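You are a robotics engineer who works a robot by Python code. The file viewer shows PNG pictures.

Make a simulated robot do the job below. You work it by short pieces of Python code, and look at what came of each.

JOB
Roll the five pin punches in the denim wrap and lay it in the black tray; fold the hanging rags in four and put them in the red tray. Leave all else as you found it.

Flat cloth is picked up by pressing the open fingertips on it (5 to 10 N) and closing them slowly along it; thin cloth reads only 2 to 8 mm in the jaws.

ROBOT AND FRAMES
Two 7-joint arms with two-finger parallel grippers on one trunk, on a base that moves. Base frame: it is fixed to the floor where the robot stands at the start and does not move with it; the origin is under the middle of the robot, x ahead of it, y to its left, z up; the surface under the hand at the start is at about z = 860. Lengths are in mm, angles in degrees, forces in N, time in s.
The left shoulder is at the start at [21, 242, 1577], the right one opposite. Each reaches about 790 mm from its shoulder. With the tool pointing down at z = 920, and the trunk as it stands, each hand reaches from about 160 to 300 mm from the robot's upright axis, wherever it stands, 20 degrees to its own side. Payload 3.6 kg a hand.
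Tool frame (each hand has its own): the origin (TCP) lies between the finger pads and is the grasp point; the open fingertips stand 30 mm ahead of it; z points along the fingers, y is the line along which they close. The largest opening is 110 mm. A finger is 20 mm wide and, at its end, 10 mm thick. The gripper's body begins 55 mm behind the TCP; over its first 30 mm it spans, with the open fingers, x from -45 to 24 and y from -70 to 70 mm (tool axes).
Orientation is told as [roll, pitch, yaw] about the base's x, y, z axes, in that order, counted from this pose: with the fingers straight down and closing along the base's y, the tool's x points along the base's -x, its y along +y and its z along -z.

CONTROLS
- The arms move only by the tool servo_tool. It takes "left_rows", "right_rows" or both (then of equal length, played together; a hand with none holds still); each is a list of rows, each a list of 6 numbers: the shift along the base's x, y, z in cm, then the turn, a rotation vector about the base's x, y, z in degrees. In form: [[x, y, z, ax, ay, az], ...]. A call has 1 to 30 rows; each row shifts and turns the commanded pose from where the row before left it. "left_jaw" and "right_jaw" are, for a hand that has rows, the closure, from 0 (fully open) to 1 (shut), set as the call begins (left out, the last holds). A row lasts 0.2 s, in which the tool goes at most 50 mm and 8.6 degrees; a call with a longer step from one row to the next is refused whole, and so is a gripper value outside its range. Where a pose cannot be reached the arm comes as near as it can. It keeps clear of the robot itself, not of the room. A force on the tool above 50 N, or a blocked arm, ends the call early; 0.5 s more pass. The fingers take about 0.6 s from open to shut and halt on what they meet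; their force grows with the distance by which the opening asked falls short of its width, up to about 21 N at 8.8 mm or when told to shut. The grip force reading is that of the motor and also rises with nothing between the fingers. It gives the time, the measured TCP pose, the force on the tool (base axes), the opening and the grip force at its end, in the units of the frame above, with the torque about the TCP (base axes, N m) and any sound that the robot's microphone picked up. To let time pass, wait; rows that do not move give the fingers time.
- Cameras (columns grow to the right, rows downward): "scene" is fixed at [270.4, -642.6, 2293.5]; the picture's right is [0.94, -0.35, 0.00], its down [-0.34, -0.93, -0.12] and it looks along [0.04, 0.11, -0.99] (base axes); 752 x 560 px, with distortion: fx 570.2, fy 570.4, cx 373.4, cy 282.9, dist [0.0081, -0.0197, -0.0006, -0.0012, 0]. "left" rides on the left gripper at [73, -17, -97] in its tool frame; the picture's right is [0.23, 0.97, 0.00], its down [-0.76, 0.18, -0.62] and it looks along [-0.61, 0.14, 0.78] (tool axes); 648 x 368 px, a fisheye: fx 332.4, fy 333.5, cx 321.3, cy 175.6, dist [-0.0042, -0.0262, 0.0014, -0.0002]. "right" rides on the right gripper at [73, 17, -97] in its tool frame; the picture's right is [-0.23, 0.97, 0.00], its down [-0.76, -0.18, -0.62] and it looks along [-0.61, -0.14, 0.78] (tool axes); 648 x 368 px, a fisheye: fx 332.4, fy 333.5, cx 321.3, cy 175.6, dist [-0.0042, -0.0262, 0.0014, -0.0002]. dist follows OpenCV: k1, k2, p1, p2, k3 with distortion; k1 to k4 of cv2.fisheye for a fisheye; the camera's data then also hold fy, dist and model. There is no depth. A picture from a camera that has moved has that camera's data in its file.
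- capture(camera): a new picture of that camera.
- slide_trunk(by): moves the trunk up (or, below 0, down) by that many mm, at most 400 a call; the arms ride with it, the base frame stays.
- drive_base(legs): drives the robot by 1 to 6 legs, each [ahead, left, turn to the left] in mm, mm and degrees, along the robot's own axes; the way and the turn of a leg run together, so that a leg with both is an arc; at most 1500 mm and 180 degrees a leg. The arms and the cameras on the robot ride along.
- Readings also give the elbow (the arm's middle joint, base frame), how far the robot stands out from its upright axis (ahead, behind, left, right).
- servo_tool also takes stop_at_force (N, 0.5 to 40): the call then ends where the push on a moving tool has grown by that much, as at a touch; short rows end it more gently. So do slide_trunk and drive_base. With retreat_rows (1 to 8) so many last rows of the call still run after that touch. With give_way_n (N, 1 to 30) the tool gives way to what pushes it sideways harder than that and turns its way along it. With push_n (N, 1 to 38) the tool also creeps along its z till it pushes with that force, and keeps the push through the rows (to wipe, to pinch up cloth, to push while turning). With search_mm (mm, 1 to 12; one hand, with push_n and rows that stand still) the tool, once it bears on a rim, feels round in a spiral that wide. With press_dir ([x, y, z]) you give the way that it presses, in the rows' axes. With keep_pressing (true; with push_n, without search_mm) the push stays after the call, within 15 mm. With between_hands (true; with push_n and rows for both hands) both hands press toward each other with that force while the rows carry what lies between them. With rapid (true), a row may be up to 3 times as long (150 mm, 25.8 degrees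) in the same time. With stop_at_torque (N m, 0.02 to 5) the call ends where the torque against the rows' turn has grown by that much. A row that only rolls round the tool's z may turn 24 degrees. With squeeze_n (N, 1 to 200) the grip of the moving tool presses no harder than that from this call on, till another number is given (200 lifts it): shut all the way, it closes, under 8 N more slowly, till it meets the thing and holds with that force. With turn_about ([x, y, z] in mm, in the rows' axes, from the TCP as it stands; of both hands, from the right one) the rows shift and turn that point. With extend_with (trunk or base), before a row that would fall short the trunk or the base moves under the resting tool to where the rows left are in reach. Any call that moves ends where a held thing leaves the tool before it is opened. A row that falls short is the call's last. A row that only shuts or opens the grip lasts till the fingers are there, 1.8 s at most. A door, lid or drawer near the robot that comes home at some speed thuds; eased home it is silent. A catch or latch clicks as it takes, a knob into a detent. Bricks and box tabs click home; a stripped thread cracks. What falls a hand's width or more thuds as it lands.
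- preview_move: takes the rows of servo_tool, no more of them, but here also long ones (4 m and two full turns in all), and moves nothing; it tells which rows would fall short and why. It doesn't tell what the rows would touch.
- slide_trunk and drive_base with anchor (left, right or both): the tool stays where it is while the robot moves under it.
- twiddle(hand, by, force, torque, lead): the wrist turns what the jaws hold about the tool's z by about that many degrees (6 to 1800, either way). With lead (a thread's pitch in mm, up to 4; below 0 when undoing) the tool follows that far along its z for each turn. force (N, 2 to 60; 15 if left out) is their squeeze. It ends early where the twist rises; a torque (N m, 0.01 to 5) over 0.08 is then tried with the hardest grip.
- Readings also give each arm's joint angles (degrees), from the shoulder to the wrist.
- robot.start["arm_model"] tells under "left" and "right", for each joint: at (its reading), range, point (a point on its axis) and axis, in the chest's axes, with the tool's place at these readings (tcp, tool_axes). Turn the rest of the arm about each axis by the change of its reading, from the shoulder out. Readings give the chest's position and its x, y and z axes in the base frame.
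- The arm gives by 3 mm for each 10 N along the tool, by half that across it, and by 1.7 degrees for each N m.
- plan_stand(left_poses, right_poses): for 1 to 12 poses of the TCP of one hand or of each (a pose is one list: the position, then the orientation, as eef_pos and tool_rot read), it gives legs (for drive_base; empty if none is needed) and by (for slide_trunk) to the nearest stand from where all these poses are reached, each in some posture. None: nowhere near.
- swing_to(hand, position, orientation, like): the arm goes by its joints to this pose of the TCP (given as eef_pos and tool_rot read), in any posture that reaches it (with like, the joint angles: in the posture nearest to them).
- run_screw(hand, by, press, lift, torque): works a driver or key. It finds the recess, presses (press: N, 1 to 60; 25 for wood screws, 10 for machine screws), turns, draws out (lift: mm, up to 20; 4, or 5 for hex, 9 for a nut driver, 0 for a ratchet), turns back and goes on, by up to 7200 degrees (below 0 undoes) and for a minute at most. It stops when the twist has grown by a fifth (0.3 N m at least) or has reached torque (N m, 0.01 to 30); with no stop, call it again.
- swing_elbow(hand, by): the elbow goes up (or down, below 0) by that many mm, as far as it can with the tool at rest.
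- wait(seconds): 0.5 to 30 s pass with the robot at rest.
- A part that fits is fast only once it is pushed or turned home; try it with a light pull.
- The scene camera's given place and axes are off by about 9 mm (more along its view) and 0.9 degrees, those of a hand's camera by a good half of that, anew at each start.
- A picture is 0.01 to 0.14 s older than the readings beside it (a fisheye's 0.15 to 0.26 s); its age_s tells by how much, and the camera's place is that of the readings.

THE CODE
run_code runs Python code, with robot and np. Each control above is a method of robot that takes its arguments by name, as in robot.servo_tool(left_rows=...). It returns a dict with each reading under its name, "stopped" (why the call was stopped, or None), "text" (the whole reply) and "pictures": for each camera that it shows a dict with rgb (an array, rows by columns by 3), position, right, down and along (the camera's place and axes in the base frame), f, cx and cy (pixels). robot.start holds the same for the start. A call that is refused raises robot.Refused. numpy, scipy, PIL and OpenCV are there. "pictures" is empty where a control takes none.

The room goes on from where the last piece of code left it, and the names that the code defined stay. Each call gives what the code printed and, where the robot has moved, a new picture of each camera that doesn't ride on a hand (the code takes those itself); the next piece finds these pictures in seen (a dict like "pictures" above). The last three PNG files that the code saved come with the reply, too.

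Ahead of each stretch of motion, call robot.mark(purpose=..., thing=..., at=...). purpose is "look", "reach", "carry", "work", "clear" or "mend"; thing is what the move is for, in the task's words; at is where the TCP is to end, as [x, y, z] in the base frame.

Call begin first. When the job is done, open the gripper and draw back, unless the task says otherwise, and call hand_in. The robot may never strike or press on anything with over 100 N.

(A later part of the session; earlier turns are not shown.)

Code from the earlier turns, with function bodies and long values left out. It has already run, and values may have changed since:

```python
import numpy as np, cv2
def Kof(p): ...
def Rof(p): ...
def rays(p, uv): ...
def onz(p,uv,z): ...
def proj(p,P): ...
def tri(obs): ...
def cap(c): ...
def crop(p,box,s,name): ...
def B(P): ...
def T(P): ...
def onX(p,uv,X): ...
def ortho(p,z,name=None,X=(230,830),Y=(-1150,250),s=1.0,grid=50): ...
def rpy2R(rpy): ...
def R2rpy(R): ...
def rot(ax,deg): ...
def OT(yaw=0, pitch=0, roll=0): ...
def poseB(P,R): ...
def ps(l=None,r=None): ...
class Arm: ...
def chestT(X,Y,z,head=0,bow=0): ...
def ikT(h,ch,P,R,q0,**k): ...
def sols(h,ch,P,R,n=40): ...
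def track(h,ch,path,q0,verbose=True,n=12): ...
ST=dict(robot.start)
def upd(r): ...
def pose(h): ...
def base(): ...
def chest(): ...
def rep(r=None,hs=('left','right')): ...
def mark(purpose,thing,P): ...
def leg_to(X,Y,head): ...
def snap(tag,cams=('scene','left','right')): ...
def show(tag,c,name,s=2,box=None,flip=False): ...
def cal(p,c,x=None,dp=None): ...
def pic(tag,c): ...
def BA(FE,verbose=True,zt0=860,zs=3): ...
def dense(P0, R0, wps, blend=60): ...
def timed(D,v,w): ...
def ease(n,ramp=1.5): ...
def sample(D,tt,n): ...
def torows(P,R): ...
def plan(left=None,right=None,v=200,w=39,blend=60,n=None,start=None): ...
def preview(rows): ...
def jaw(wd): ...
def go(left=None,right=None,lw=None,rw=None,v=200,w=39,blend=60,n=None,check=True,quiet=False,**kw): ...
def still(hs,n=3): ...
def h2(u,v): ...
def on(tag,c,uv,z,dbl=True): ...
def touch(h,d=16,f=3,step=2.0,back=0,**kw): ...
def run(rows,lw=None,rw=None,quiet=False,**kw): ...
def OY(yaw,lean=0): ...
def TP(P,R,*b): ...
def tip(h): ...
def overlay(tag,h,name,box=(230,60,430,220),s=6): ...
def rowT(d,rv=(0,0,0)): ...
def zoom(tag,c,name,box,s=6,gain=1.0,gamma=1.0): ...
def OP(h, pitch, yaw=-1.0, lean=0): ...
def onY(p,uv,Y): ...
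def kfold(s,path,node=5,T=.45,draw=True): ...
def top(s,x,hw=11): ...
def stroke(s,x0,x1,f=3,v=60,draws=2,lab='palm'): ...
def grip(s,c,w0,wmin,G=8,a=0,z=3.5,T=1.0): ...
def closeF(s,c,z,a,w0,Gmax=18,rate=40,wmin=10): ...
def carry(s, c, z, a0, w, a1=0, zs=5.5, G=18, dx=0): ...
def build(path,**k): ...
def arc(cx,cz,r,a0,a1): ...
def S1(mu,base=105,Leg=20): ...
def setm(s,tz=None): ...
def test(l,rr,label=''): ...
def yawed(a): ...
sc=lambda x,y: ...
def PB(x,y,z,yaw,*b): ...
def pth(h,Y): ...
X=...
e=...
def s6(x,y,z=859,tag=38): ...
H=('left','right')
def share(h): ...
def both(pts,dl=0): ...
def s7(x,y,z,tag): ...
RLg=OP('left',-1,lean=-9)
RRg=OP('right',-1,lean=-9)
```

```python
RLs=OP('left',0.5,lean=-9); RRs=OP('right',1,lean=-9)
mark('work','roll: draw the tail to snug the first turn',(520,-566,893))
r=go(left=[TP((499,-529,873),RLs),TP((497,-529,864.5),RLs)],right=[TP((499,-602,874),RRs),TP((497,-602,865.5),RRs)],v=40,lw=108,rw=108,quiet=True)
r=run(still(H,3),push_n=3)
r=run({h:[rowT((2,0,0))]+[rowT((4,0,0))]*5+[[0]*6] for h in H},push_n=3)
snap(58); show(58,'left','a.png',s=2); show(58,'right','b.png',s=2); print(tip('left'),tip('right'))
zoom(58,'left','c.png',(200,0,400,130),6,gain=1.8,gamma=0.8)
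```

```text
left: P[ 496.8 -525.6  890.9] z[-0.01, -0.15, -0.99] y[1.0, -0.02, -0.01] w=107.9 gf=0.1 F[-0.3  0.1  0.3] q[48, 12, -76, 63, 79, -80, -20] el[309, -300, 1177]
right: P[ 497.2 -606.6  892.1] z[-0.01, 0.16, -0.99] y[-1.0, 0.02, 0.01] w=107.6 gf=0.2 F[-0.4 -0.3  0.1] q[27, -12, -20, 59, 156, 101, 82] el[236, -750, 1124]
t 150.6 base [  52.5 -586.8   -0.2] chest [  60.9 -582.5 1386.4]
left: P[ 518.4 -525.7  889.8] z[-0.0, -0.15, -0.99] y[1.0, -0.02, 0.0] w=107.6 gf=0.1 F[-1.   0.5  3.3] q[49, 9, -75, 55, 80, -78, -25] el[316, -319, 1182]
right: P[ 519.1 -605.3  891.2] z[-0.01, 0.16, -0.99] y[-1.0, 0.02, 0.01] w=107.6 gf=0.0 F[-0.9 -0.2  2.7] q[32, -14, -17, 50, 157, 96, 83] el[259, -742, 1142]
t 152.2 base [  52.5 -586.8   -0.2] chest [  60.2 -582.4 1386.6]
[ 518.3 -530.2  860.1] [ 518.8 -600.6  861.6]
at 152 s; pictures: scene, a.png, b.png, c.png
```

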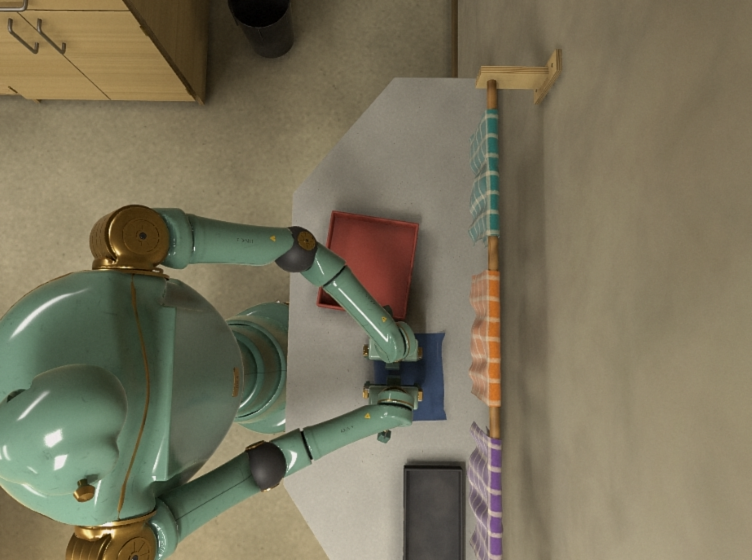

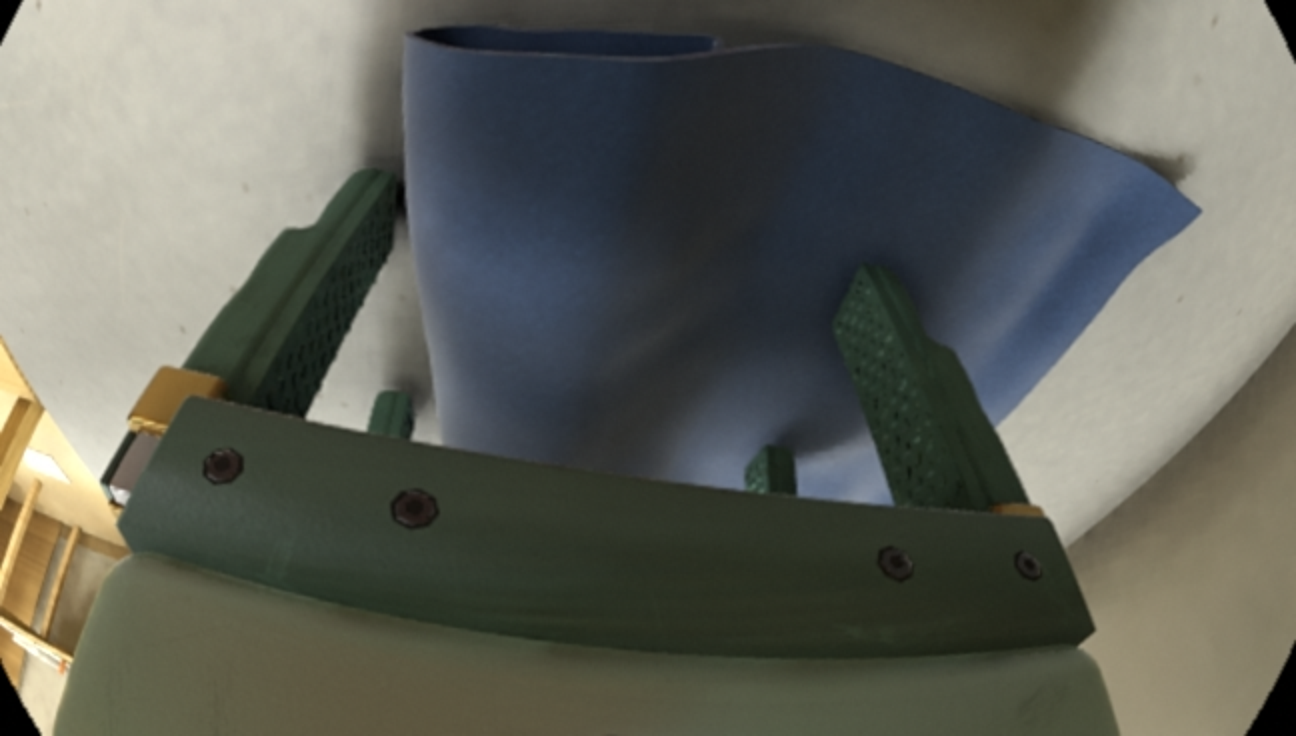

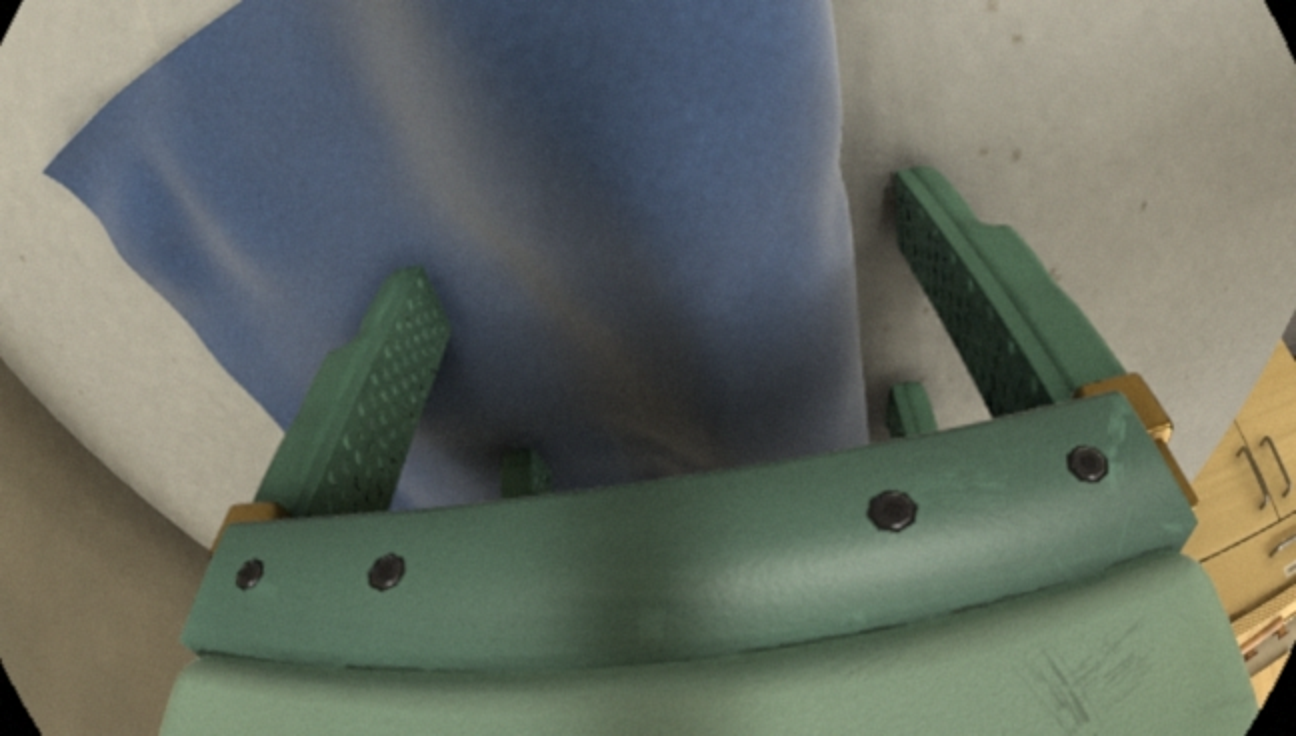

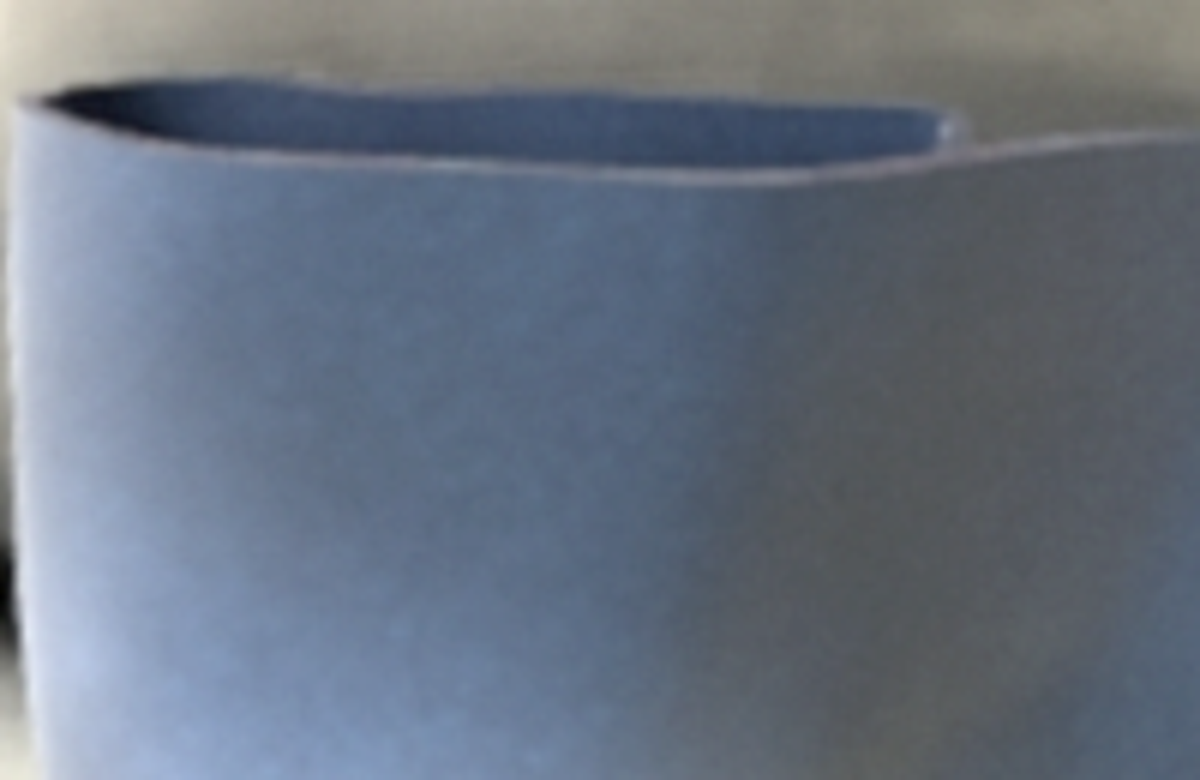

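```python
print('rear L',on(58,'left',[(404,50),(408,200),(438,420)],868))
print('rear R',on(58,'right',[(830,10),(842,170),(855,270),(866,430)],868))
print('bight L',on(58,'left',[(720,42)],864))
print('tail end',on(58,'left',[(1200,210),(1000,425)],859.5),on(58,'right',[(45,172),(280,425)],859.5))
print('tail end 56',on(56,'left',[(1141,168)],859.5),on(56,'right',[(100,118)],859.5))
print('bight 56',on(56,'left',[(780,42)],864), 'rear 56',on(56,'left',[(520,70)],880))
zoom(58,'scene','c.png',(330,310,490,440),6,gain=1.6)
```

```text
rear L [[ 469.8 -490.7  868. ]
 [ 470.5 -525.1  868. ]
 [ 475.2 -602.8  868. ]]
rear R [[ 477.9 -652.2  868. ]
 [ 478.8 -618.6  868. ]
 [ 477.1 -591.6  868. ]
 [ 474.1 -527.7  868. ]]
bight L [[ 526.2 -481.1  864. ]]
tail end [[ 666.  -479.2  859.5]
 [ 653.2 -577.5  859.5]] [[ 662.1 -680.7  859.5]
 [ 650.2 -570.8  859.5]]
tail end 56 [[ 634.6 -478.8  859.5]] [[ 636.1 -680.9  859.5]]
bight 56 [[ 524.3 -480.9  864. ]] rear 56 [[ 476.1 -490.9  880. ]]
at 152 s; pictures: c.png
```

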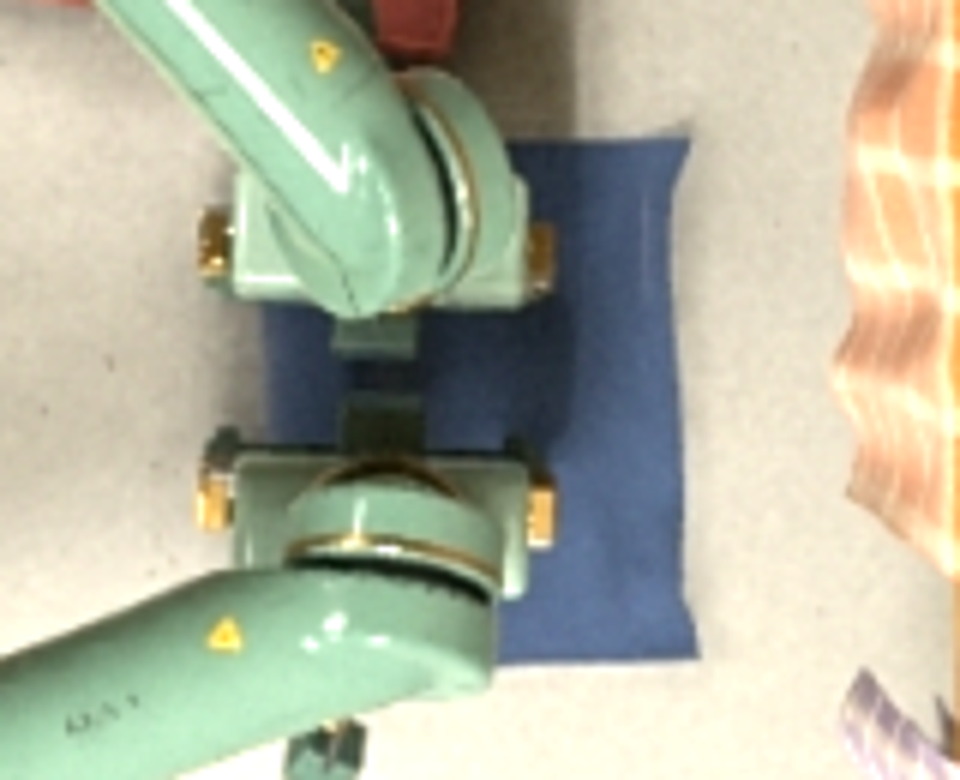

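```python
r=run({'left':[rowT((3,0,0)),rowT((3,0,0)),rowT((2,0,0)),[0]*6],'right':[rowT((2,0,0)),rowT((2,0,0)),rowT((1,0,0)),[0]*6]},push_n=3)
snap(59,['left','right'])
print('rear L',on(59,'left',[(404,50)],868))
mark('reach','bundle of punches in the denim wrap',(500,-566,915))
r=go(left=[TP((526,-530,872),RLs),TP((516,-529.5,890),RLs),TP((497,-529,893),RLg)],right=[TP((524,-601,873),RRs),TP((515,-601.5,890),RRs),TP((497,-602,893),RRg)],v=70,blend=15)
snap(60); show(59,'left','c.png',s=2); show(60,'left','a.png',s=2); show(60,'right','b.png',s=2); print(tip('left'),tip('right'))
```

```text
left: P[ 526.8 -526.4  889.7] z[-0.0, -0.15, -0.99] y[1.0, -0.02, 0.0] w=107.6 gf=0.0 F[-0.8  0.5  3.7] q[50, 8, -74, 52, 80, -78, -28] el[319, -327, 1185]
right: P[ 524.3 -605.7  891.2] z[-0.01, 0.16, -0.99] y[-1.0, 0.02, 0.01] w=107.6 gf=0.2 F[-0.2  0.   1.1] q[34, -14, -16, 47, 157, 95, 83] el[265, -740, 1147]
t 153.2 base [  52.5 -586.8   -0.2] chest [  60.2 -582.5 1386.6]
rear L [[ 478.  -491.2  868. ]]
left: P[ 496.2 -522.8  922.5] z[0.01, -0.16, -0.99] y[1.0, -0.01, 0.01] w=107.9 gf=0.1 F[-0.2  0.3  0. ] q[49, 16, -75, 72, 81, -85, -14] el[311, -281, 1184]
right: P[ 496.4 -607.   921.5] z[0.02, 0.16, -0.99] y[-1.0, 0.02, -0.02] w=107.6 gf=0.0 F[-0.2  0.2  0. ] q[25, -11, -21, 68, 152, 108, 80] el[228, -755, 1118]
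t 154.7 base [  52.5 -586.8   -0.2] chest [  60.7 -582.6 1386.4]
[ 496.4 -527.5  892.9] [ 497.  -602.3  891.9]
at 155 s; pictures: scene, c.png, a.png, b.png
```

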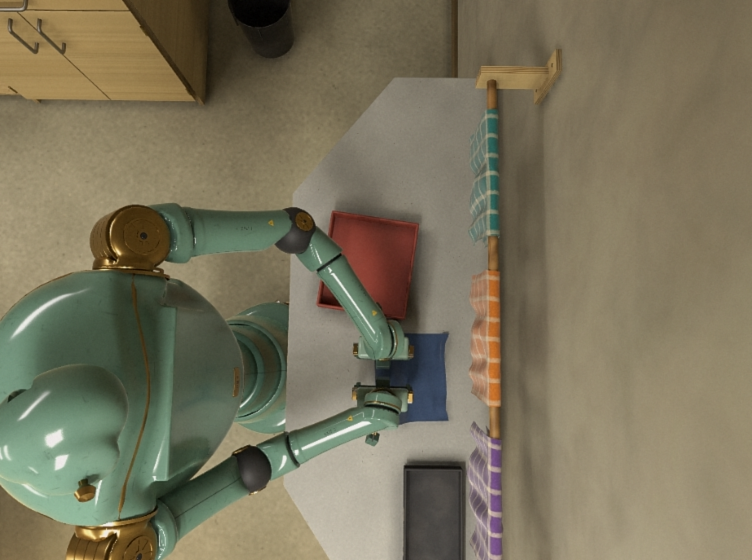

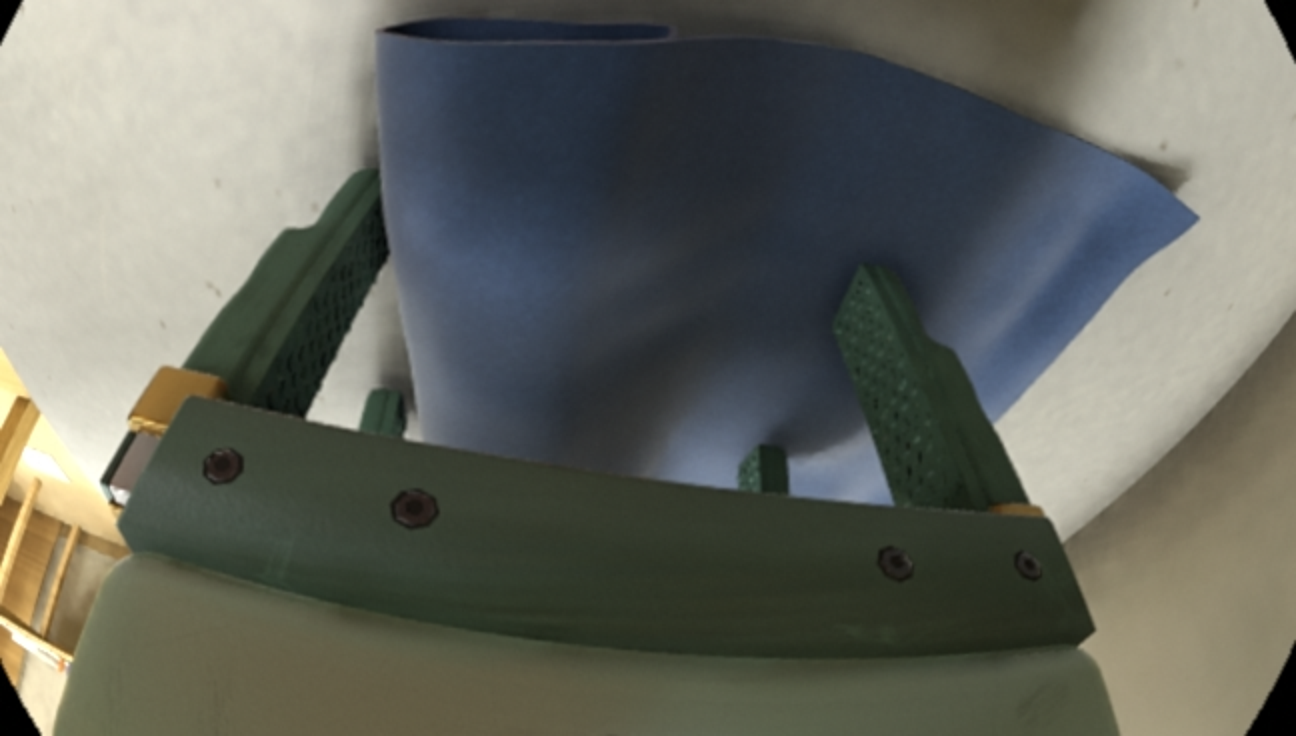

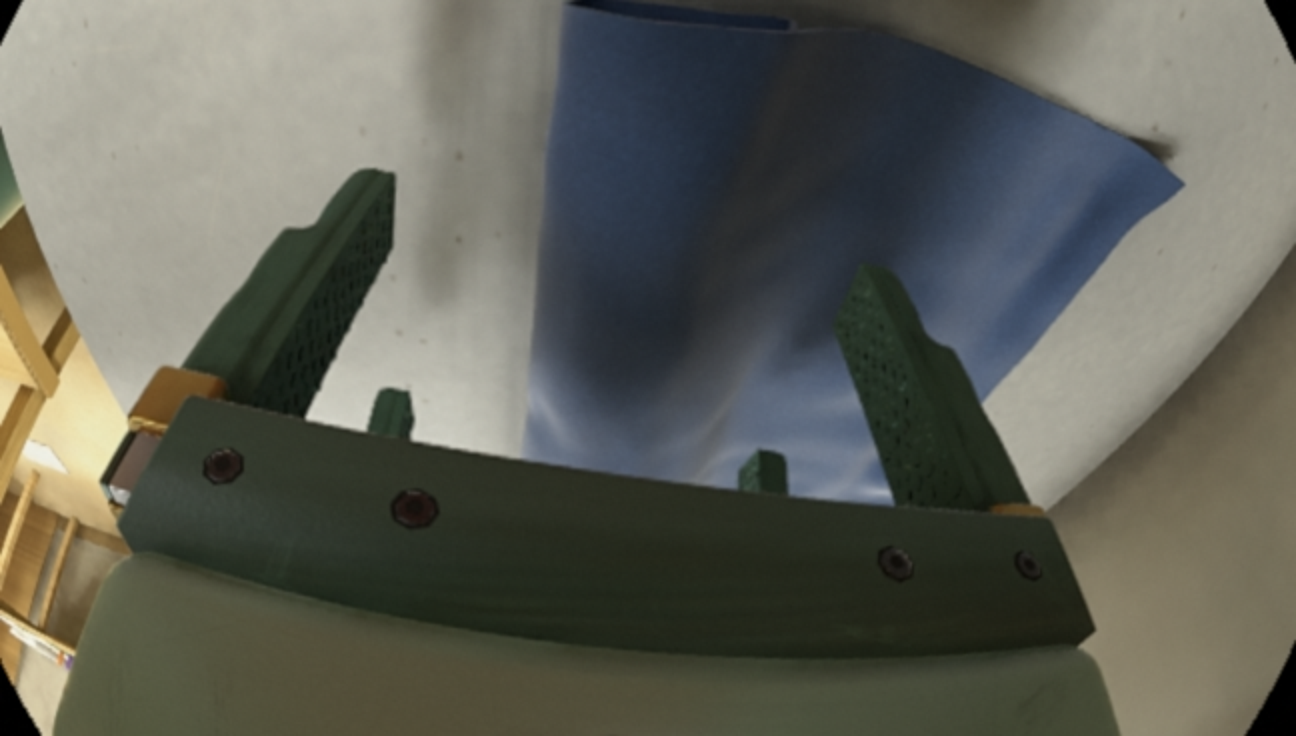

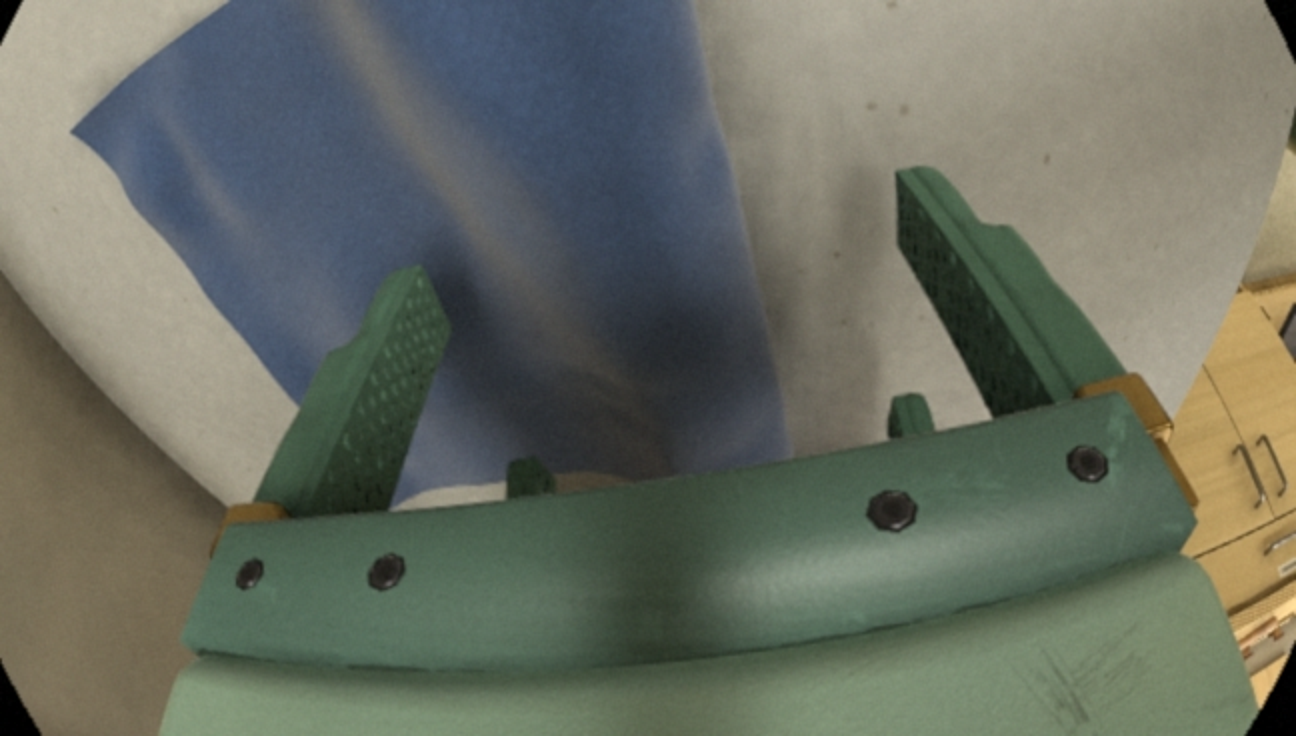

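```python
print('rear L',on(60,'left',[(565,5),(545,200),(527,440)],868))
print('rear R',on(60,'right',[(695,10),(725,140),(755,280),(790,445)],868))
print('bight L',on(60,'left',[(796,24)],864))
print('tail end',on(60,'left',[(1183,184),(990,398)],859.5),on(60,'right',[(72,132),(297,403)],859.5))
print('highlight R',on(60,'right',[(335,5),(420,140),(520,280),(620,410)],866))
print('highlight L',on(60,'left',[(860,110),(760,300),(715,440)],866))
X,e=tri([(pic(60,'left'),h2((796,24))),(pic(59,'left'),h2((677,31)))]); print(T(X),e)
zoom(60,'scene','c.png',(330,310,490,440),6,gain=1.6)
```

```text
rear L [[ 473.3 -487.   868. ]
 [ 475.9 -541.   868. ]
 [ 480.3 -653.   868. ]]
rear R [[ 478.1 -648.   868. ]
 [ 477.8 -614.6  868. ]
 [ 477.  -568.9  868. ]
 [ 473.8 -484.3  868. ]]
bight L [[ 524.9 -480.6  864. ]]
tail end [[ 671.4 -480.3  859.5]
 [ 657.1 -596.9  859.5]] [[ 663.6 -683.2  859.5]
 [ 654.9 -545.8  859.5]]
highlight R [[ 553.3 -674.2  866. ]
 [ 548.8 -634.   866. ]
 [ 541.  -584.1  866. ]
 [ 529.8 -519.7  866. ]]
highlight L [[ 547.1 -496.7  866. ]
 [ 543.2 -564.3  866. ]
 [ 551.1 -638.1  866. ]]
Traceback (most recent call last):
  File "code93", line 7, in <module>
    X,e=tri([(pic(60,'left'),h2((796,24))),(pic(59,'left'),h2((677,31)))]); print(T(X),e)
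                             ~~^^^^^^^^^^
TypeError: h2() missing 1 required positional argument: 'v'
at 155 s; pictures: none, as the robot has not moved
```

```python
mark('reach','bundle of punches in the denim wrap',(501,-566,892))
r=go(left=[TP((498,-529,885),RLg)],right=[TP((503,-602,886),RRg)],v=40,n=3,lw=62,rw=66,quiet=True)
r=run({h:[rowT((0,0,-3.25))]*7+[[0]*6] for h in H},stop_at_force=3.5)
snap(61); show(61,'left','a.png',s=2); show(61,'right','b.png',s=2); print(tip('left'),tip('right'))
```

```text
left: P[ 498.2 -524.5  891.6] z[0.02, -0.16, -0.99] y[1.0, -0.02, 0.02] w=62.0 gf=0.5 F[0.3 0.  0.9] q[47, 13, -75, 65, 77, -79, -19] el[306, -296, 1175]
right: P[ 502.2 -606.6  893.7] z[0.02, 0.16, -0.99] y[-1.0, 0.01, -0.02] w=66.3 gf=0.0 F[-0.   0.1  0.3] q[27, -12, -21, 60, 156, 100, 83] el[236, -751, 1124]
t 157.5 base [  52.5 -586.8   -0.2] chest [  60.7 -582.6 1386.6]
[ 498.7 -529.3  862. ] [ 502.8 -601.9  864.1]
at 158 s; pictures: scene, a.png, b.png
```

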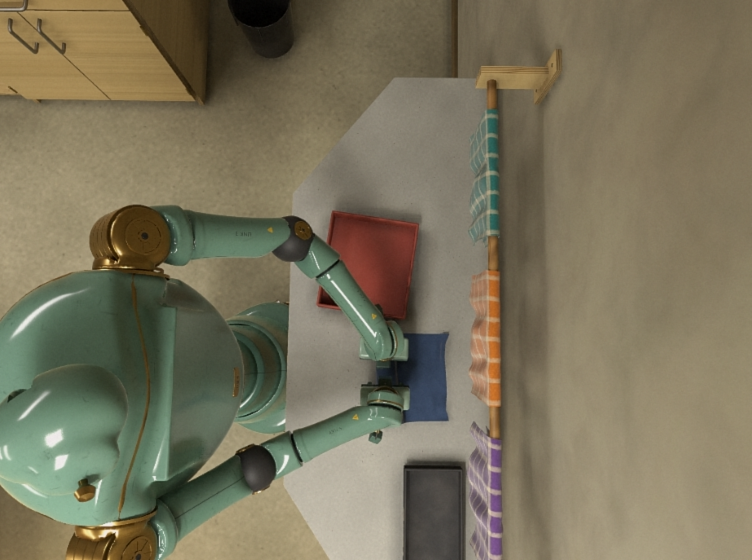

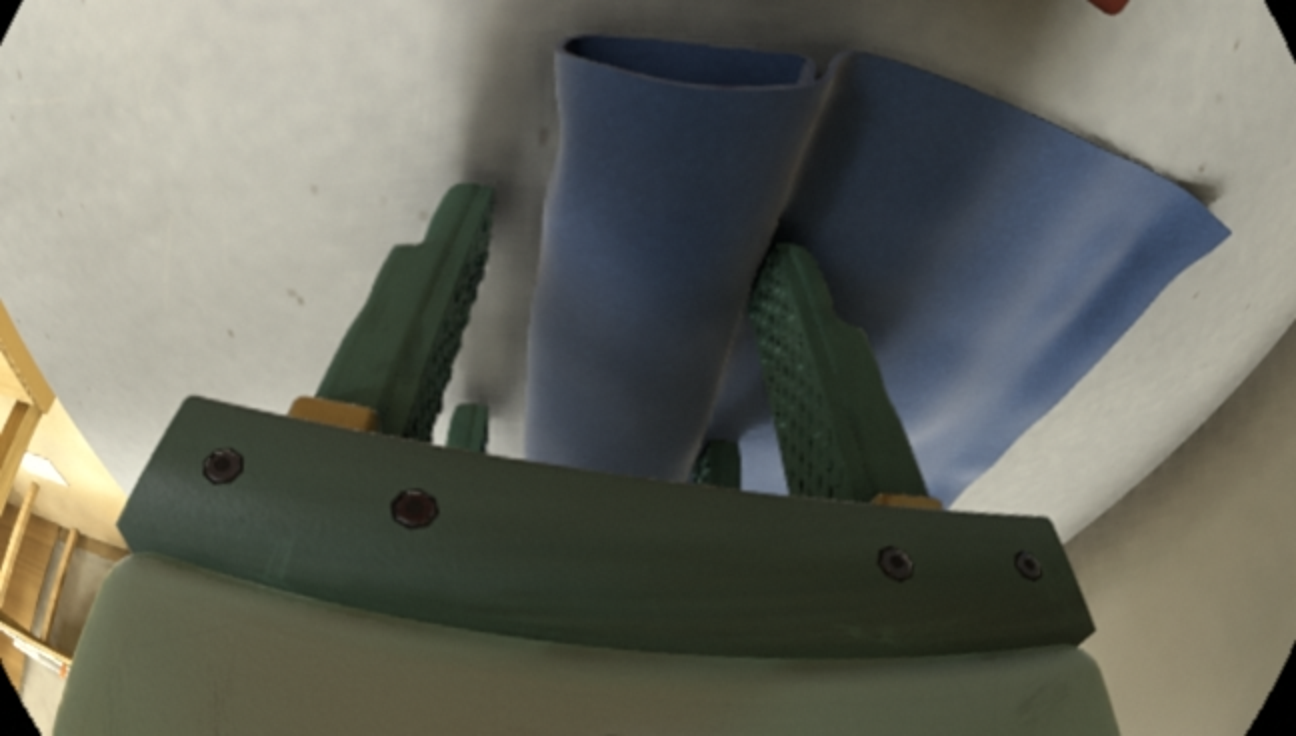

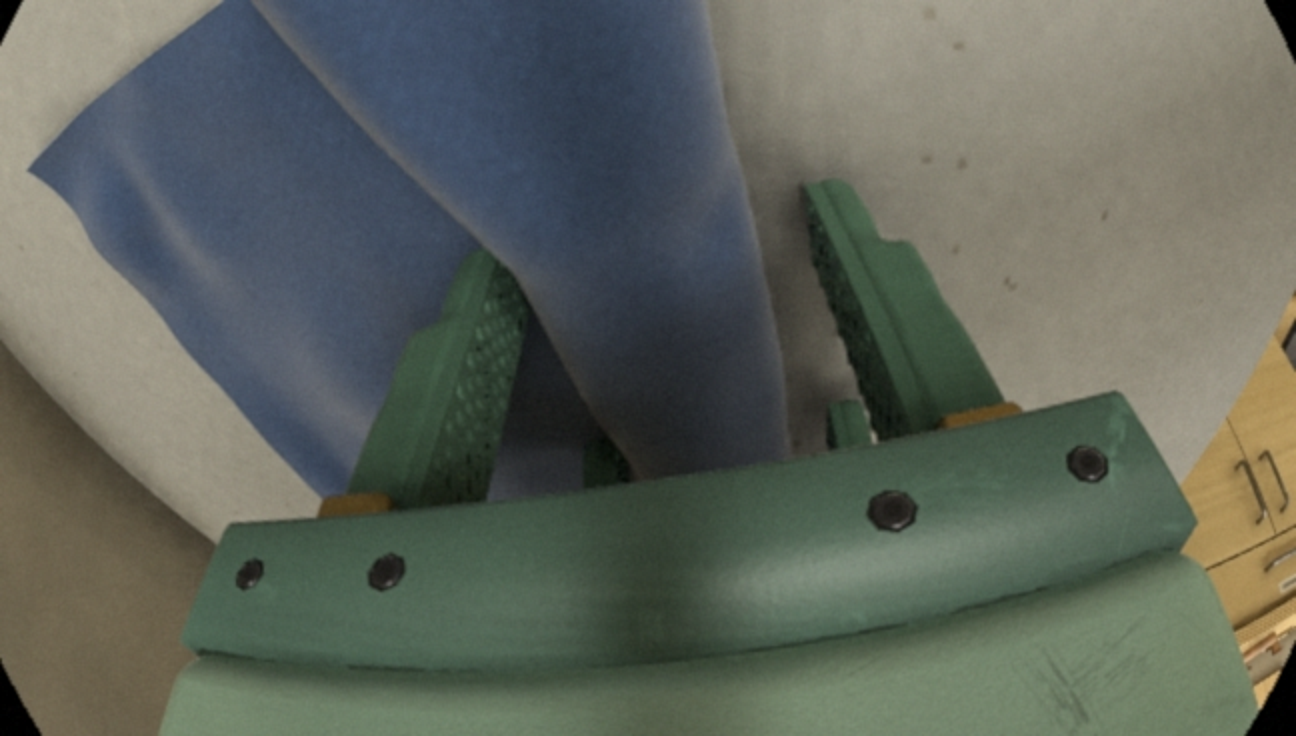

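```python
for z in (866,874,882):
    print(z,'front R',on(61,'right',[(252,0),(370,130),(490,250),(530,310),(590,400),(635,475)],z)[:,:2].round(0).tolist())
    print(z,'front L',on(61,'left',[(825,85),(780,220),(745,310),(715,400),(690,475)],z)[:,:2].round(0).tolist())
print('rear',on(61,'right',[(708,0),(745,180),(770,300),(790,450)],868)[:,:2].round(0).tolist())
zoom(61,'scene','c.png',(340,320,460,430),8,gain=1.7)
```

```text
866 front R [[560.0, -686.0], [550.0, -651.0], [538.0, -616.0], [536.0, -596.0], [532.0, -560.0], [529.0, -520.0]]
866 front L [[528.0, -483.0], [530.0, -516.0], [531.0, -544.0], [533.0, -579.0], [537.0, -620.0]]
874 front R [[555.0, -687.0], [545.0, -654.0], [534.0, -621.0], [532.0, -603.0], [528.0, -570.0], [526.0, -533.0]]
874 front L [[525.0, -480.0], [527.0, -511.0], [527.0, -536.0], [530.0, -570.0], [533.0, -607.0]]
882 front R [[550.0, -687.0], [541.0, -657.0], [530.0, -627.0], [529.0, -610.0], [525.0, -580.0], [523.0, -545.0]]
882 front L [[522.0, -477.0], [524.0, -505.0], [524.0, -529.0], [527.0, -560.0], [529.0, -594.0]]
rear [[482.0, -659.0], [482.0, -621.0], [480.0, -587.0], [480.0, -524.0]]
at 158 s; pictures: c.png
```

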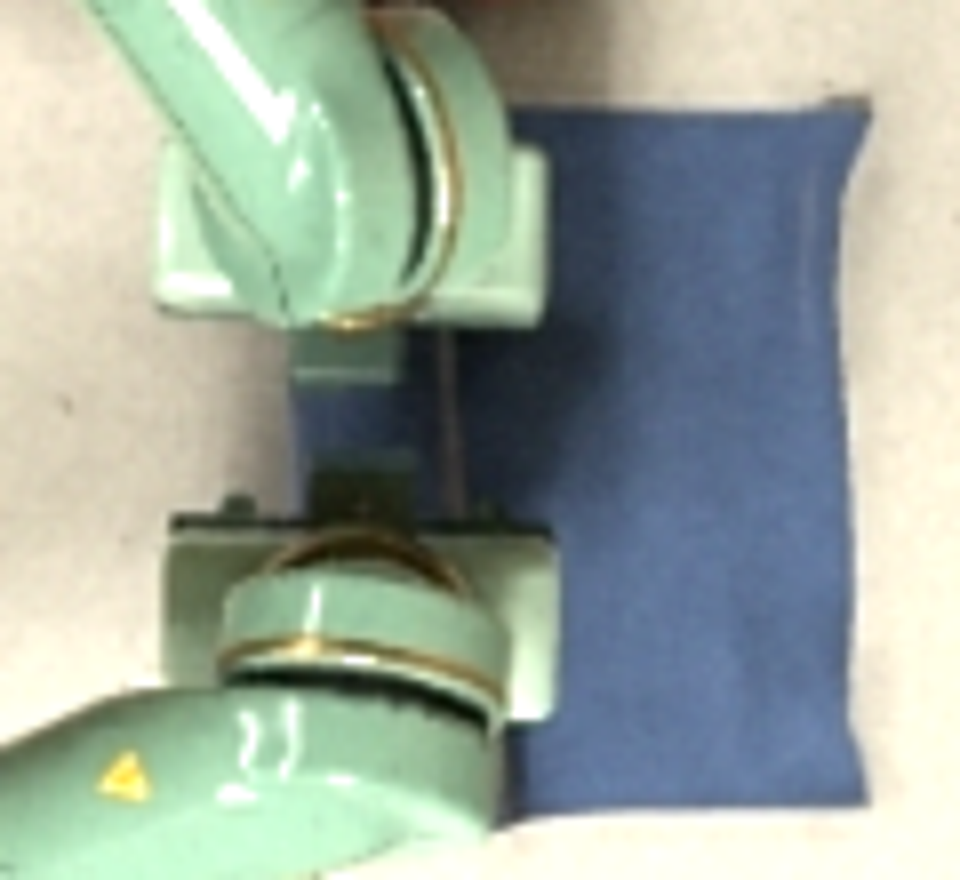

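```python
mark('work','bundle of punches in the denim wrap',(507,-566,892))
r=run({'left':[rowT((2.5,0,0)),rowT((2.5,0,0))],'right':[rowT((2,0,-0.6)),rowT((2,0,-0.6))]},lw=48,rw=52)
r=run({'left':[rowT((1,0,0)),rowT((1,0,0))],'right':[rowT((0.5,0,0)),rowT((0.5,0,0))]},lw=40,rw=43)
r=run(still(H,2),lw=33,rw=35)
snap(62); show(62,'left','a.png',s=2); show(62,'right','b.png',s=2); print(tip('left'),tip('right'))
```

```text
left: P[ 502.3 -524.4  891.8] z[0.02, -0.16, -0.99] y[1.0, -0.02, 0.02] w=48.2 gf=0.4 F[-0.9 -0.   0.1] q[48, 13, -75, 63, 78, -79, -20] el[308, -300, 1176]
right: P[ 505.5 -606.4  891.9] z[0.02, 0.16, -0.99] y[-1.0, 0.01, -0.01] w=52.5 gf=0.3 F[-1.   0.1  0.6] q[28, -12, -20, 58, 157, 99, 83] el[240, -750, 1127]
t 158.3 base [  52.5 -586.8   -0.2] chest [  60.3 -582.7 1386.6]
left: P[ 504.9 -524.7  891.8] z[0.02, -0.16, -0.99] y[1.0, -0.02, 0.02] w=41.2 gf=2.8 F[ 0.1 -0.3 -0.3] q[48, 12, -75, 62, 78, -79, -21] el[308, -302, 1176]
right: P[ 506.6 -606.2  892.4] z[0.01, 0.16, -0.99] y[-1.0, 0.01, -0.01] w=43.6 gf=2.6 F[-1.6  0.5  0.2] q[28, -12, -20, 57, 157, 99, 83] el[242, -749, 1128]
t 159.7 base [  52.5 -586.8   -0.2] chest [  60.5 -582.7 1386.6]
NOTE ['stopped in row 2 (right hand): the held thing left the tool; the commanded pose is now the measured one']
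STOPPED: stopped in row 2 (right hand): the held thing left the tool; the commanded pose is now the measured one
left: P[ 506.4 -525.1  893.5] z[0.03, -0.16, -0.99] y[1.0, -0.02, 0.03] w=33.7 gf=1.5 F[-0.1  0.6  0.6] q[48, 13, -75, 63, 77, -78, -21] el[309, -300, 1176]
right: P[ 507.2 -606.1  894. ] z[0.01, 0.16, -0.99] y[-1.0, 0.01, -0.01] w=35.6 gf=0.3 F[-0.6 -0.2 -0.2] q[28, -12, -20, 57, 157, 99, 82] el[242, -750, 1128]
t 161.1 base [  52.5 -586.8   -0.2] chest [  60.4 -582.6 1386.5]
[ 507.2 -530.   863.9] [ 507.5 -601.3  864.4]
at 161 s; pictures: scene, a.png, b.png
```

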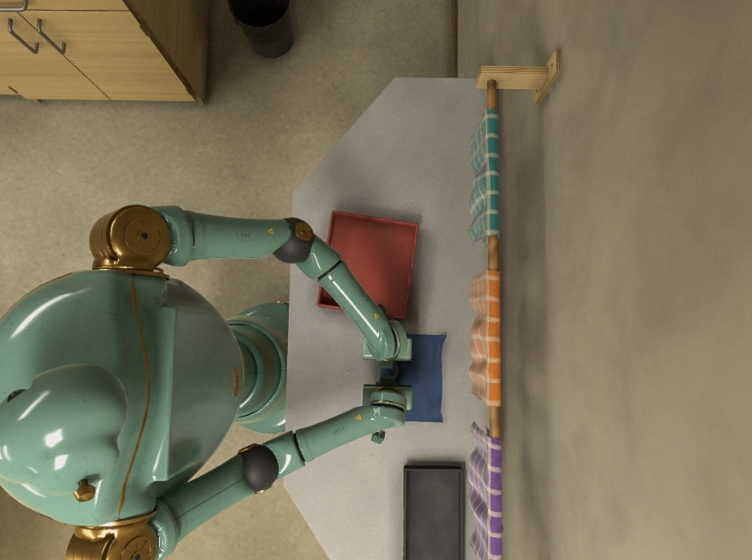

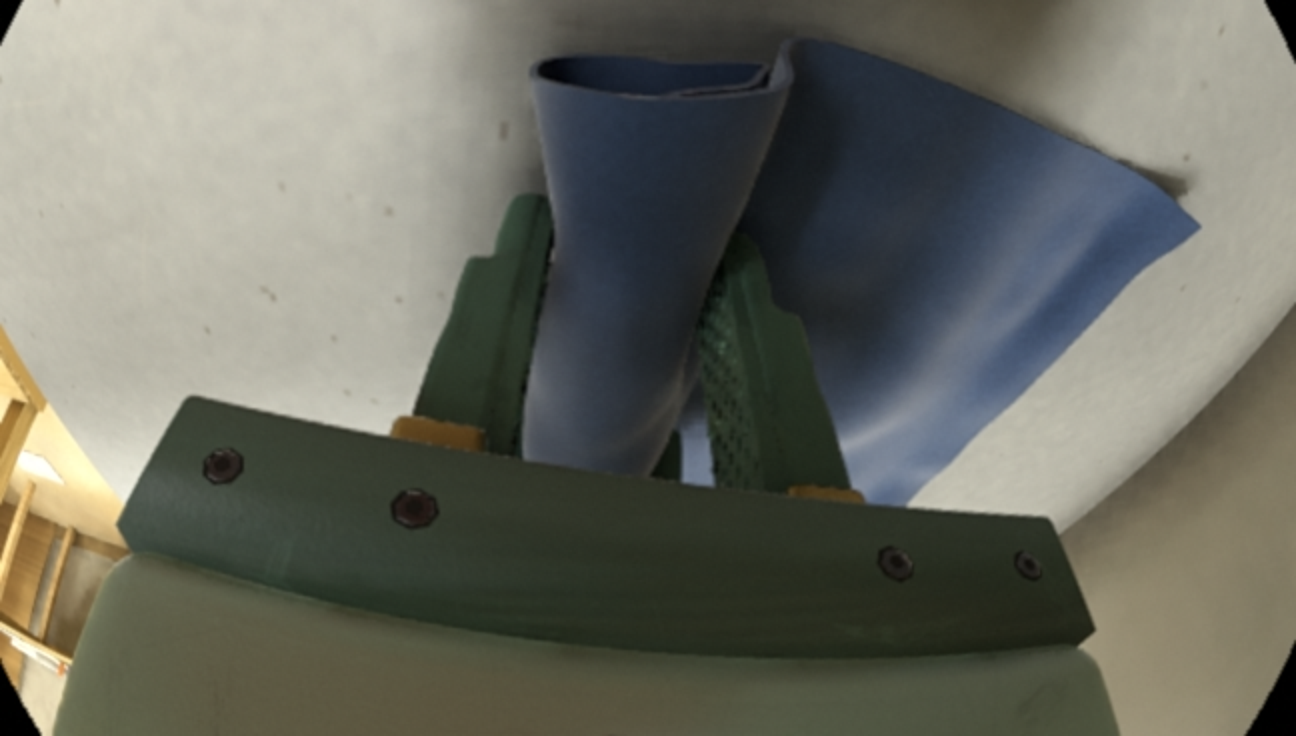

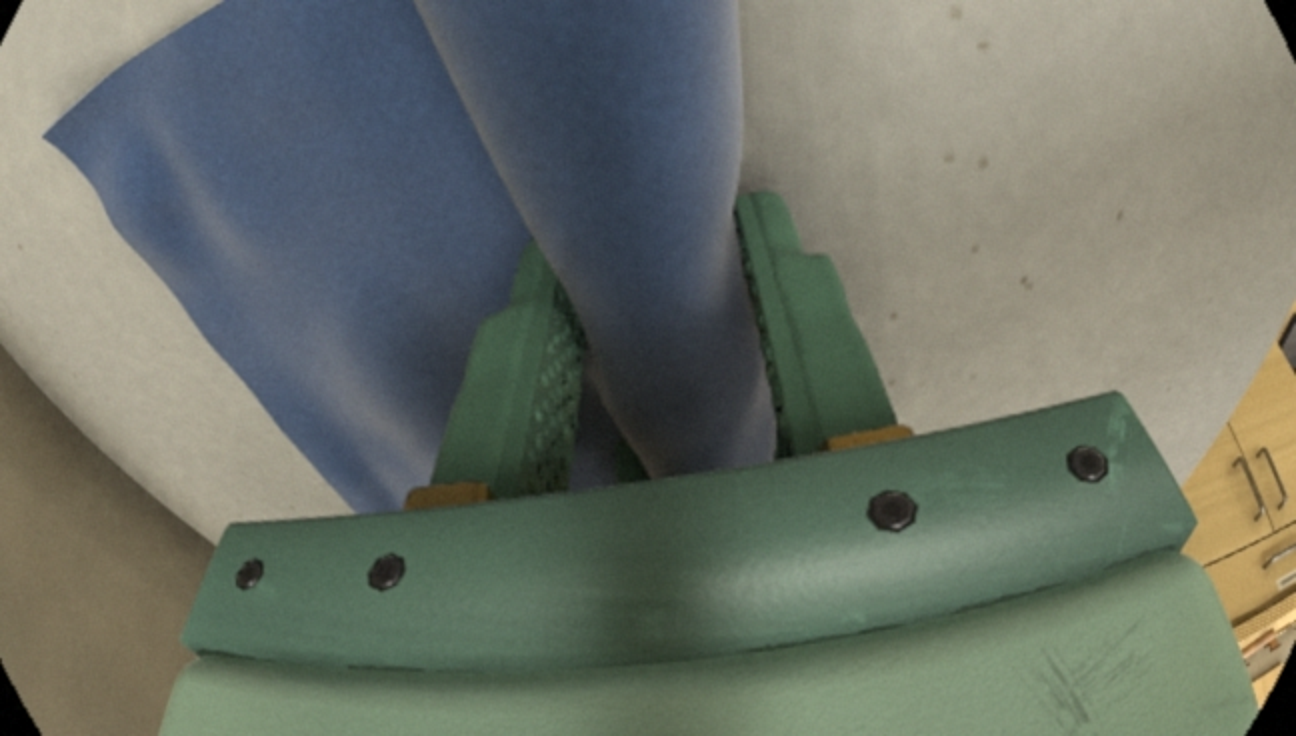

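```python
r=run({h:[rowT((0,0,-1.2)),rowT((0,0,-0.8)),[0]*6,[0]*6] for h in H},lw=22,rw=23)
print([T(np.array(ST[h+'_mean force'])) for h in H])
snap(63); show(63,'left','a.png',s=2); show(63,'right','b.png',s=2); print(tip('left'),tip('right'))
zoom(63,'left','c.png',(230,0,430,130),6,gain=1.8,gamma=0.8)
```

```text
left: P[ 507.1 -525.4  894.1] z[0.03, -0.17, -0.99] y[1.0, -0.02, 0.03] w=29.4 gf=19.0 F[2.  1.2 5.5] q[48, 13, -74, 63, 77, -78, -21] el[309, -299, 1177]
right: P[ 507.2 -605.9  893.9] z[0.01, 0.16, -0.99] y[-1.0, 0.0, -0.01] w=30.4 gf=16.2 F[-2.3 -1.2  3.3] q[29, -12, -20, 57, 157, 99, 82] el[243, -750, 1129]
t 162.0 base [  52.5 -586.8   -0.2] chest [  60.1 -582.6 1386.7]
[array([1.8, 1.2, 5.6]), array([-2.3, -1.2,  3.3])]
[ 508.  -530.4  864.5] [ 507.5 -601.1  864.3]
at 162 s; pictures: scene, a.png, b.png, c.png
```

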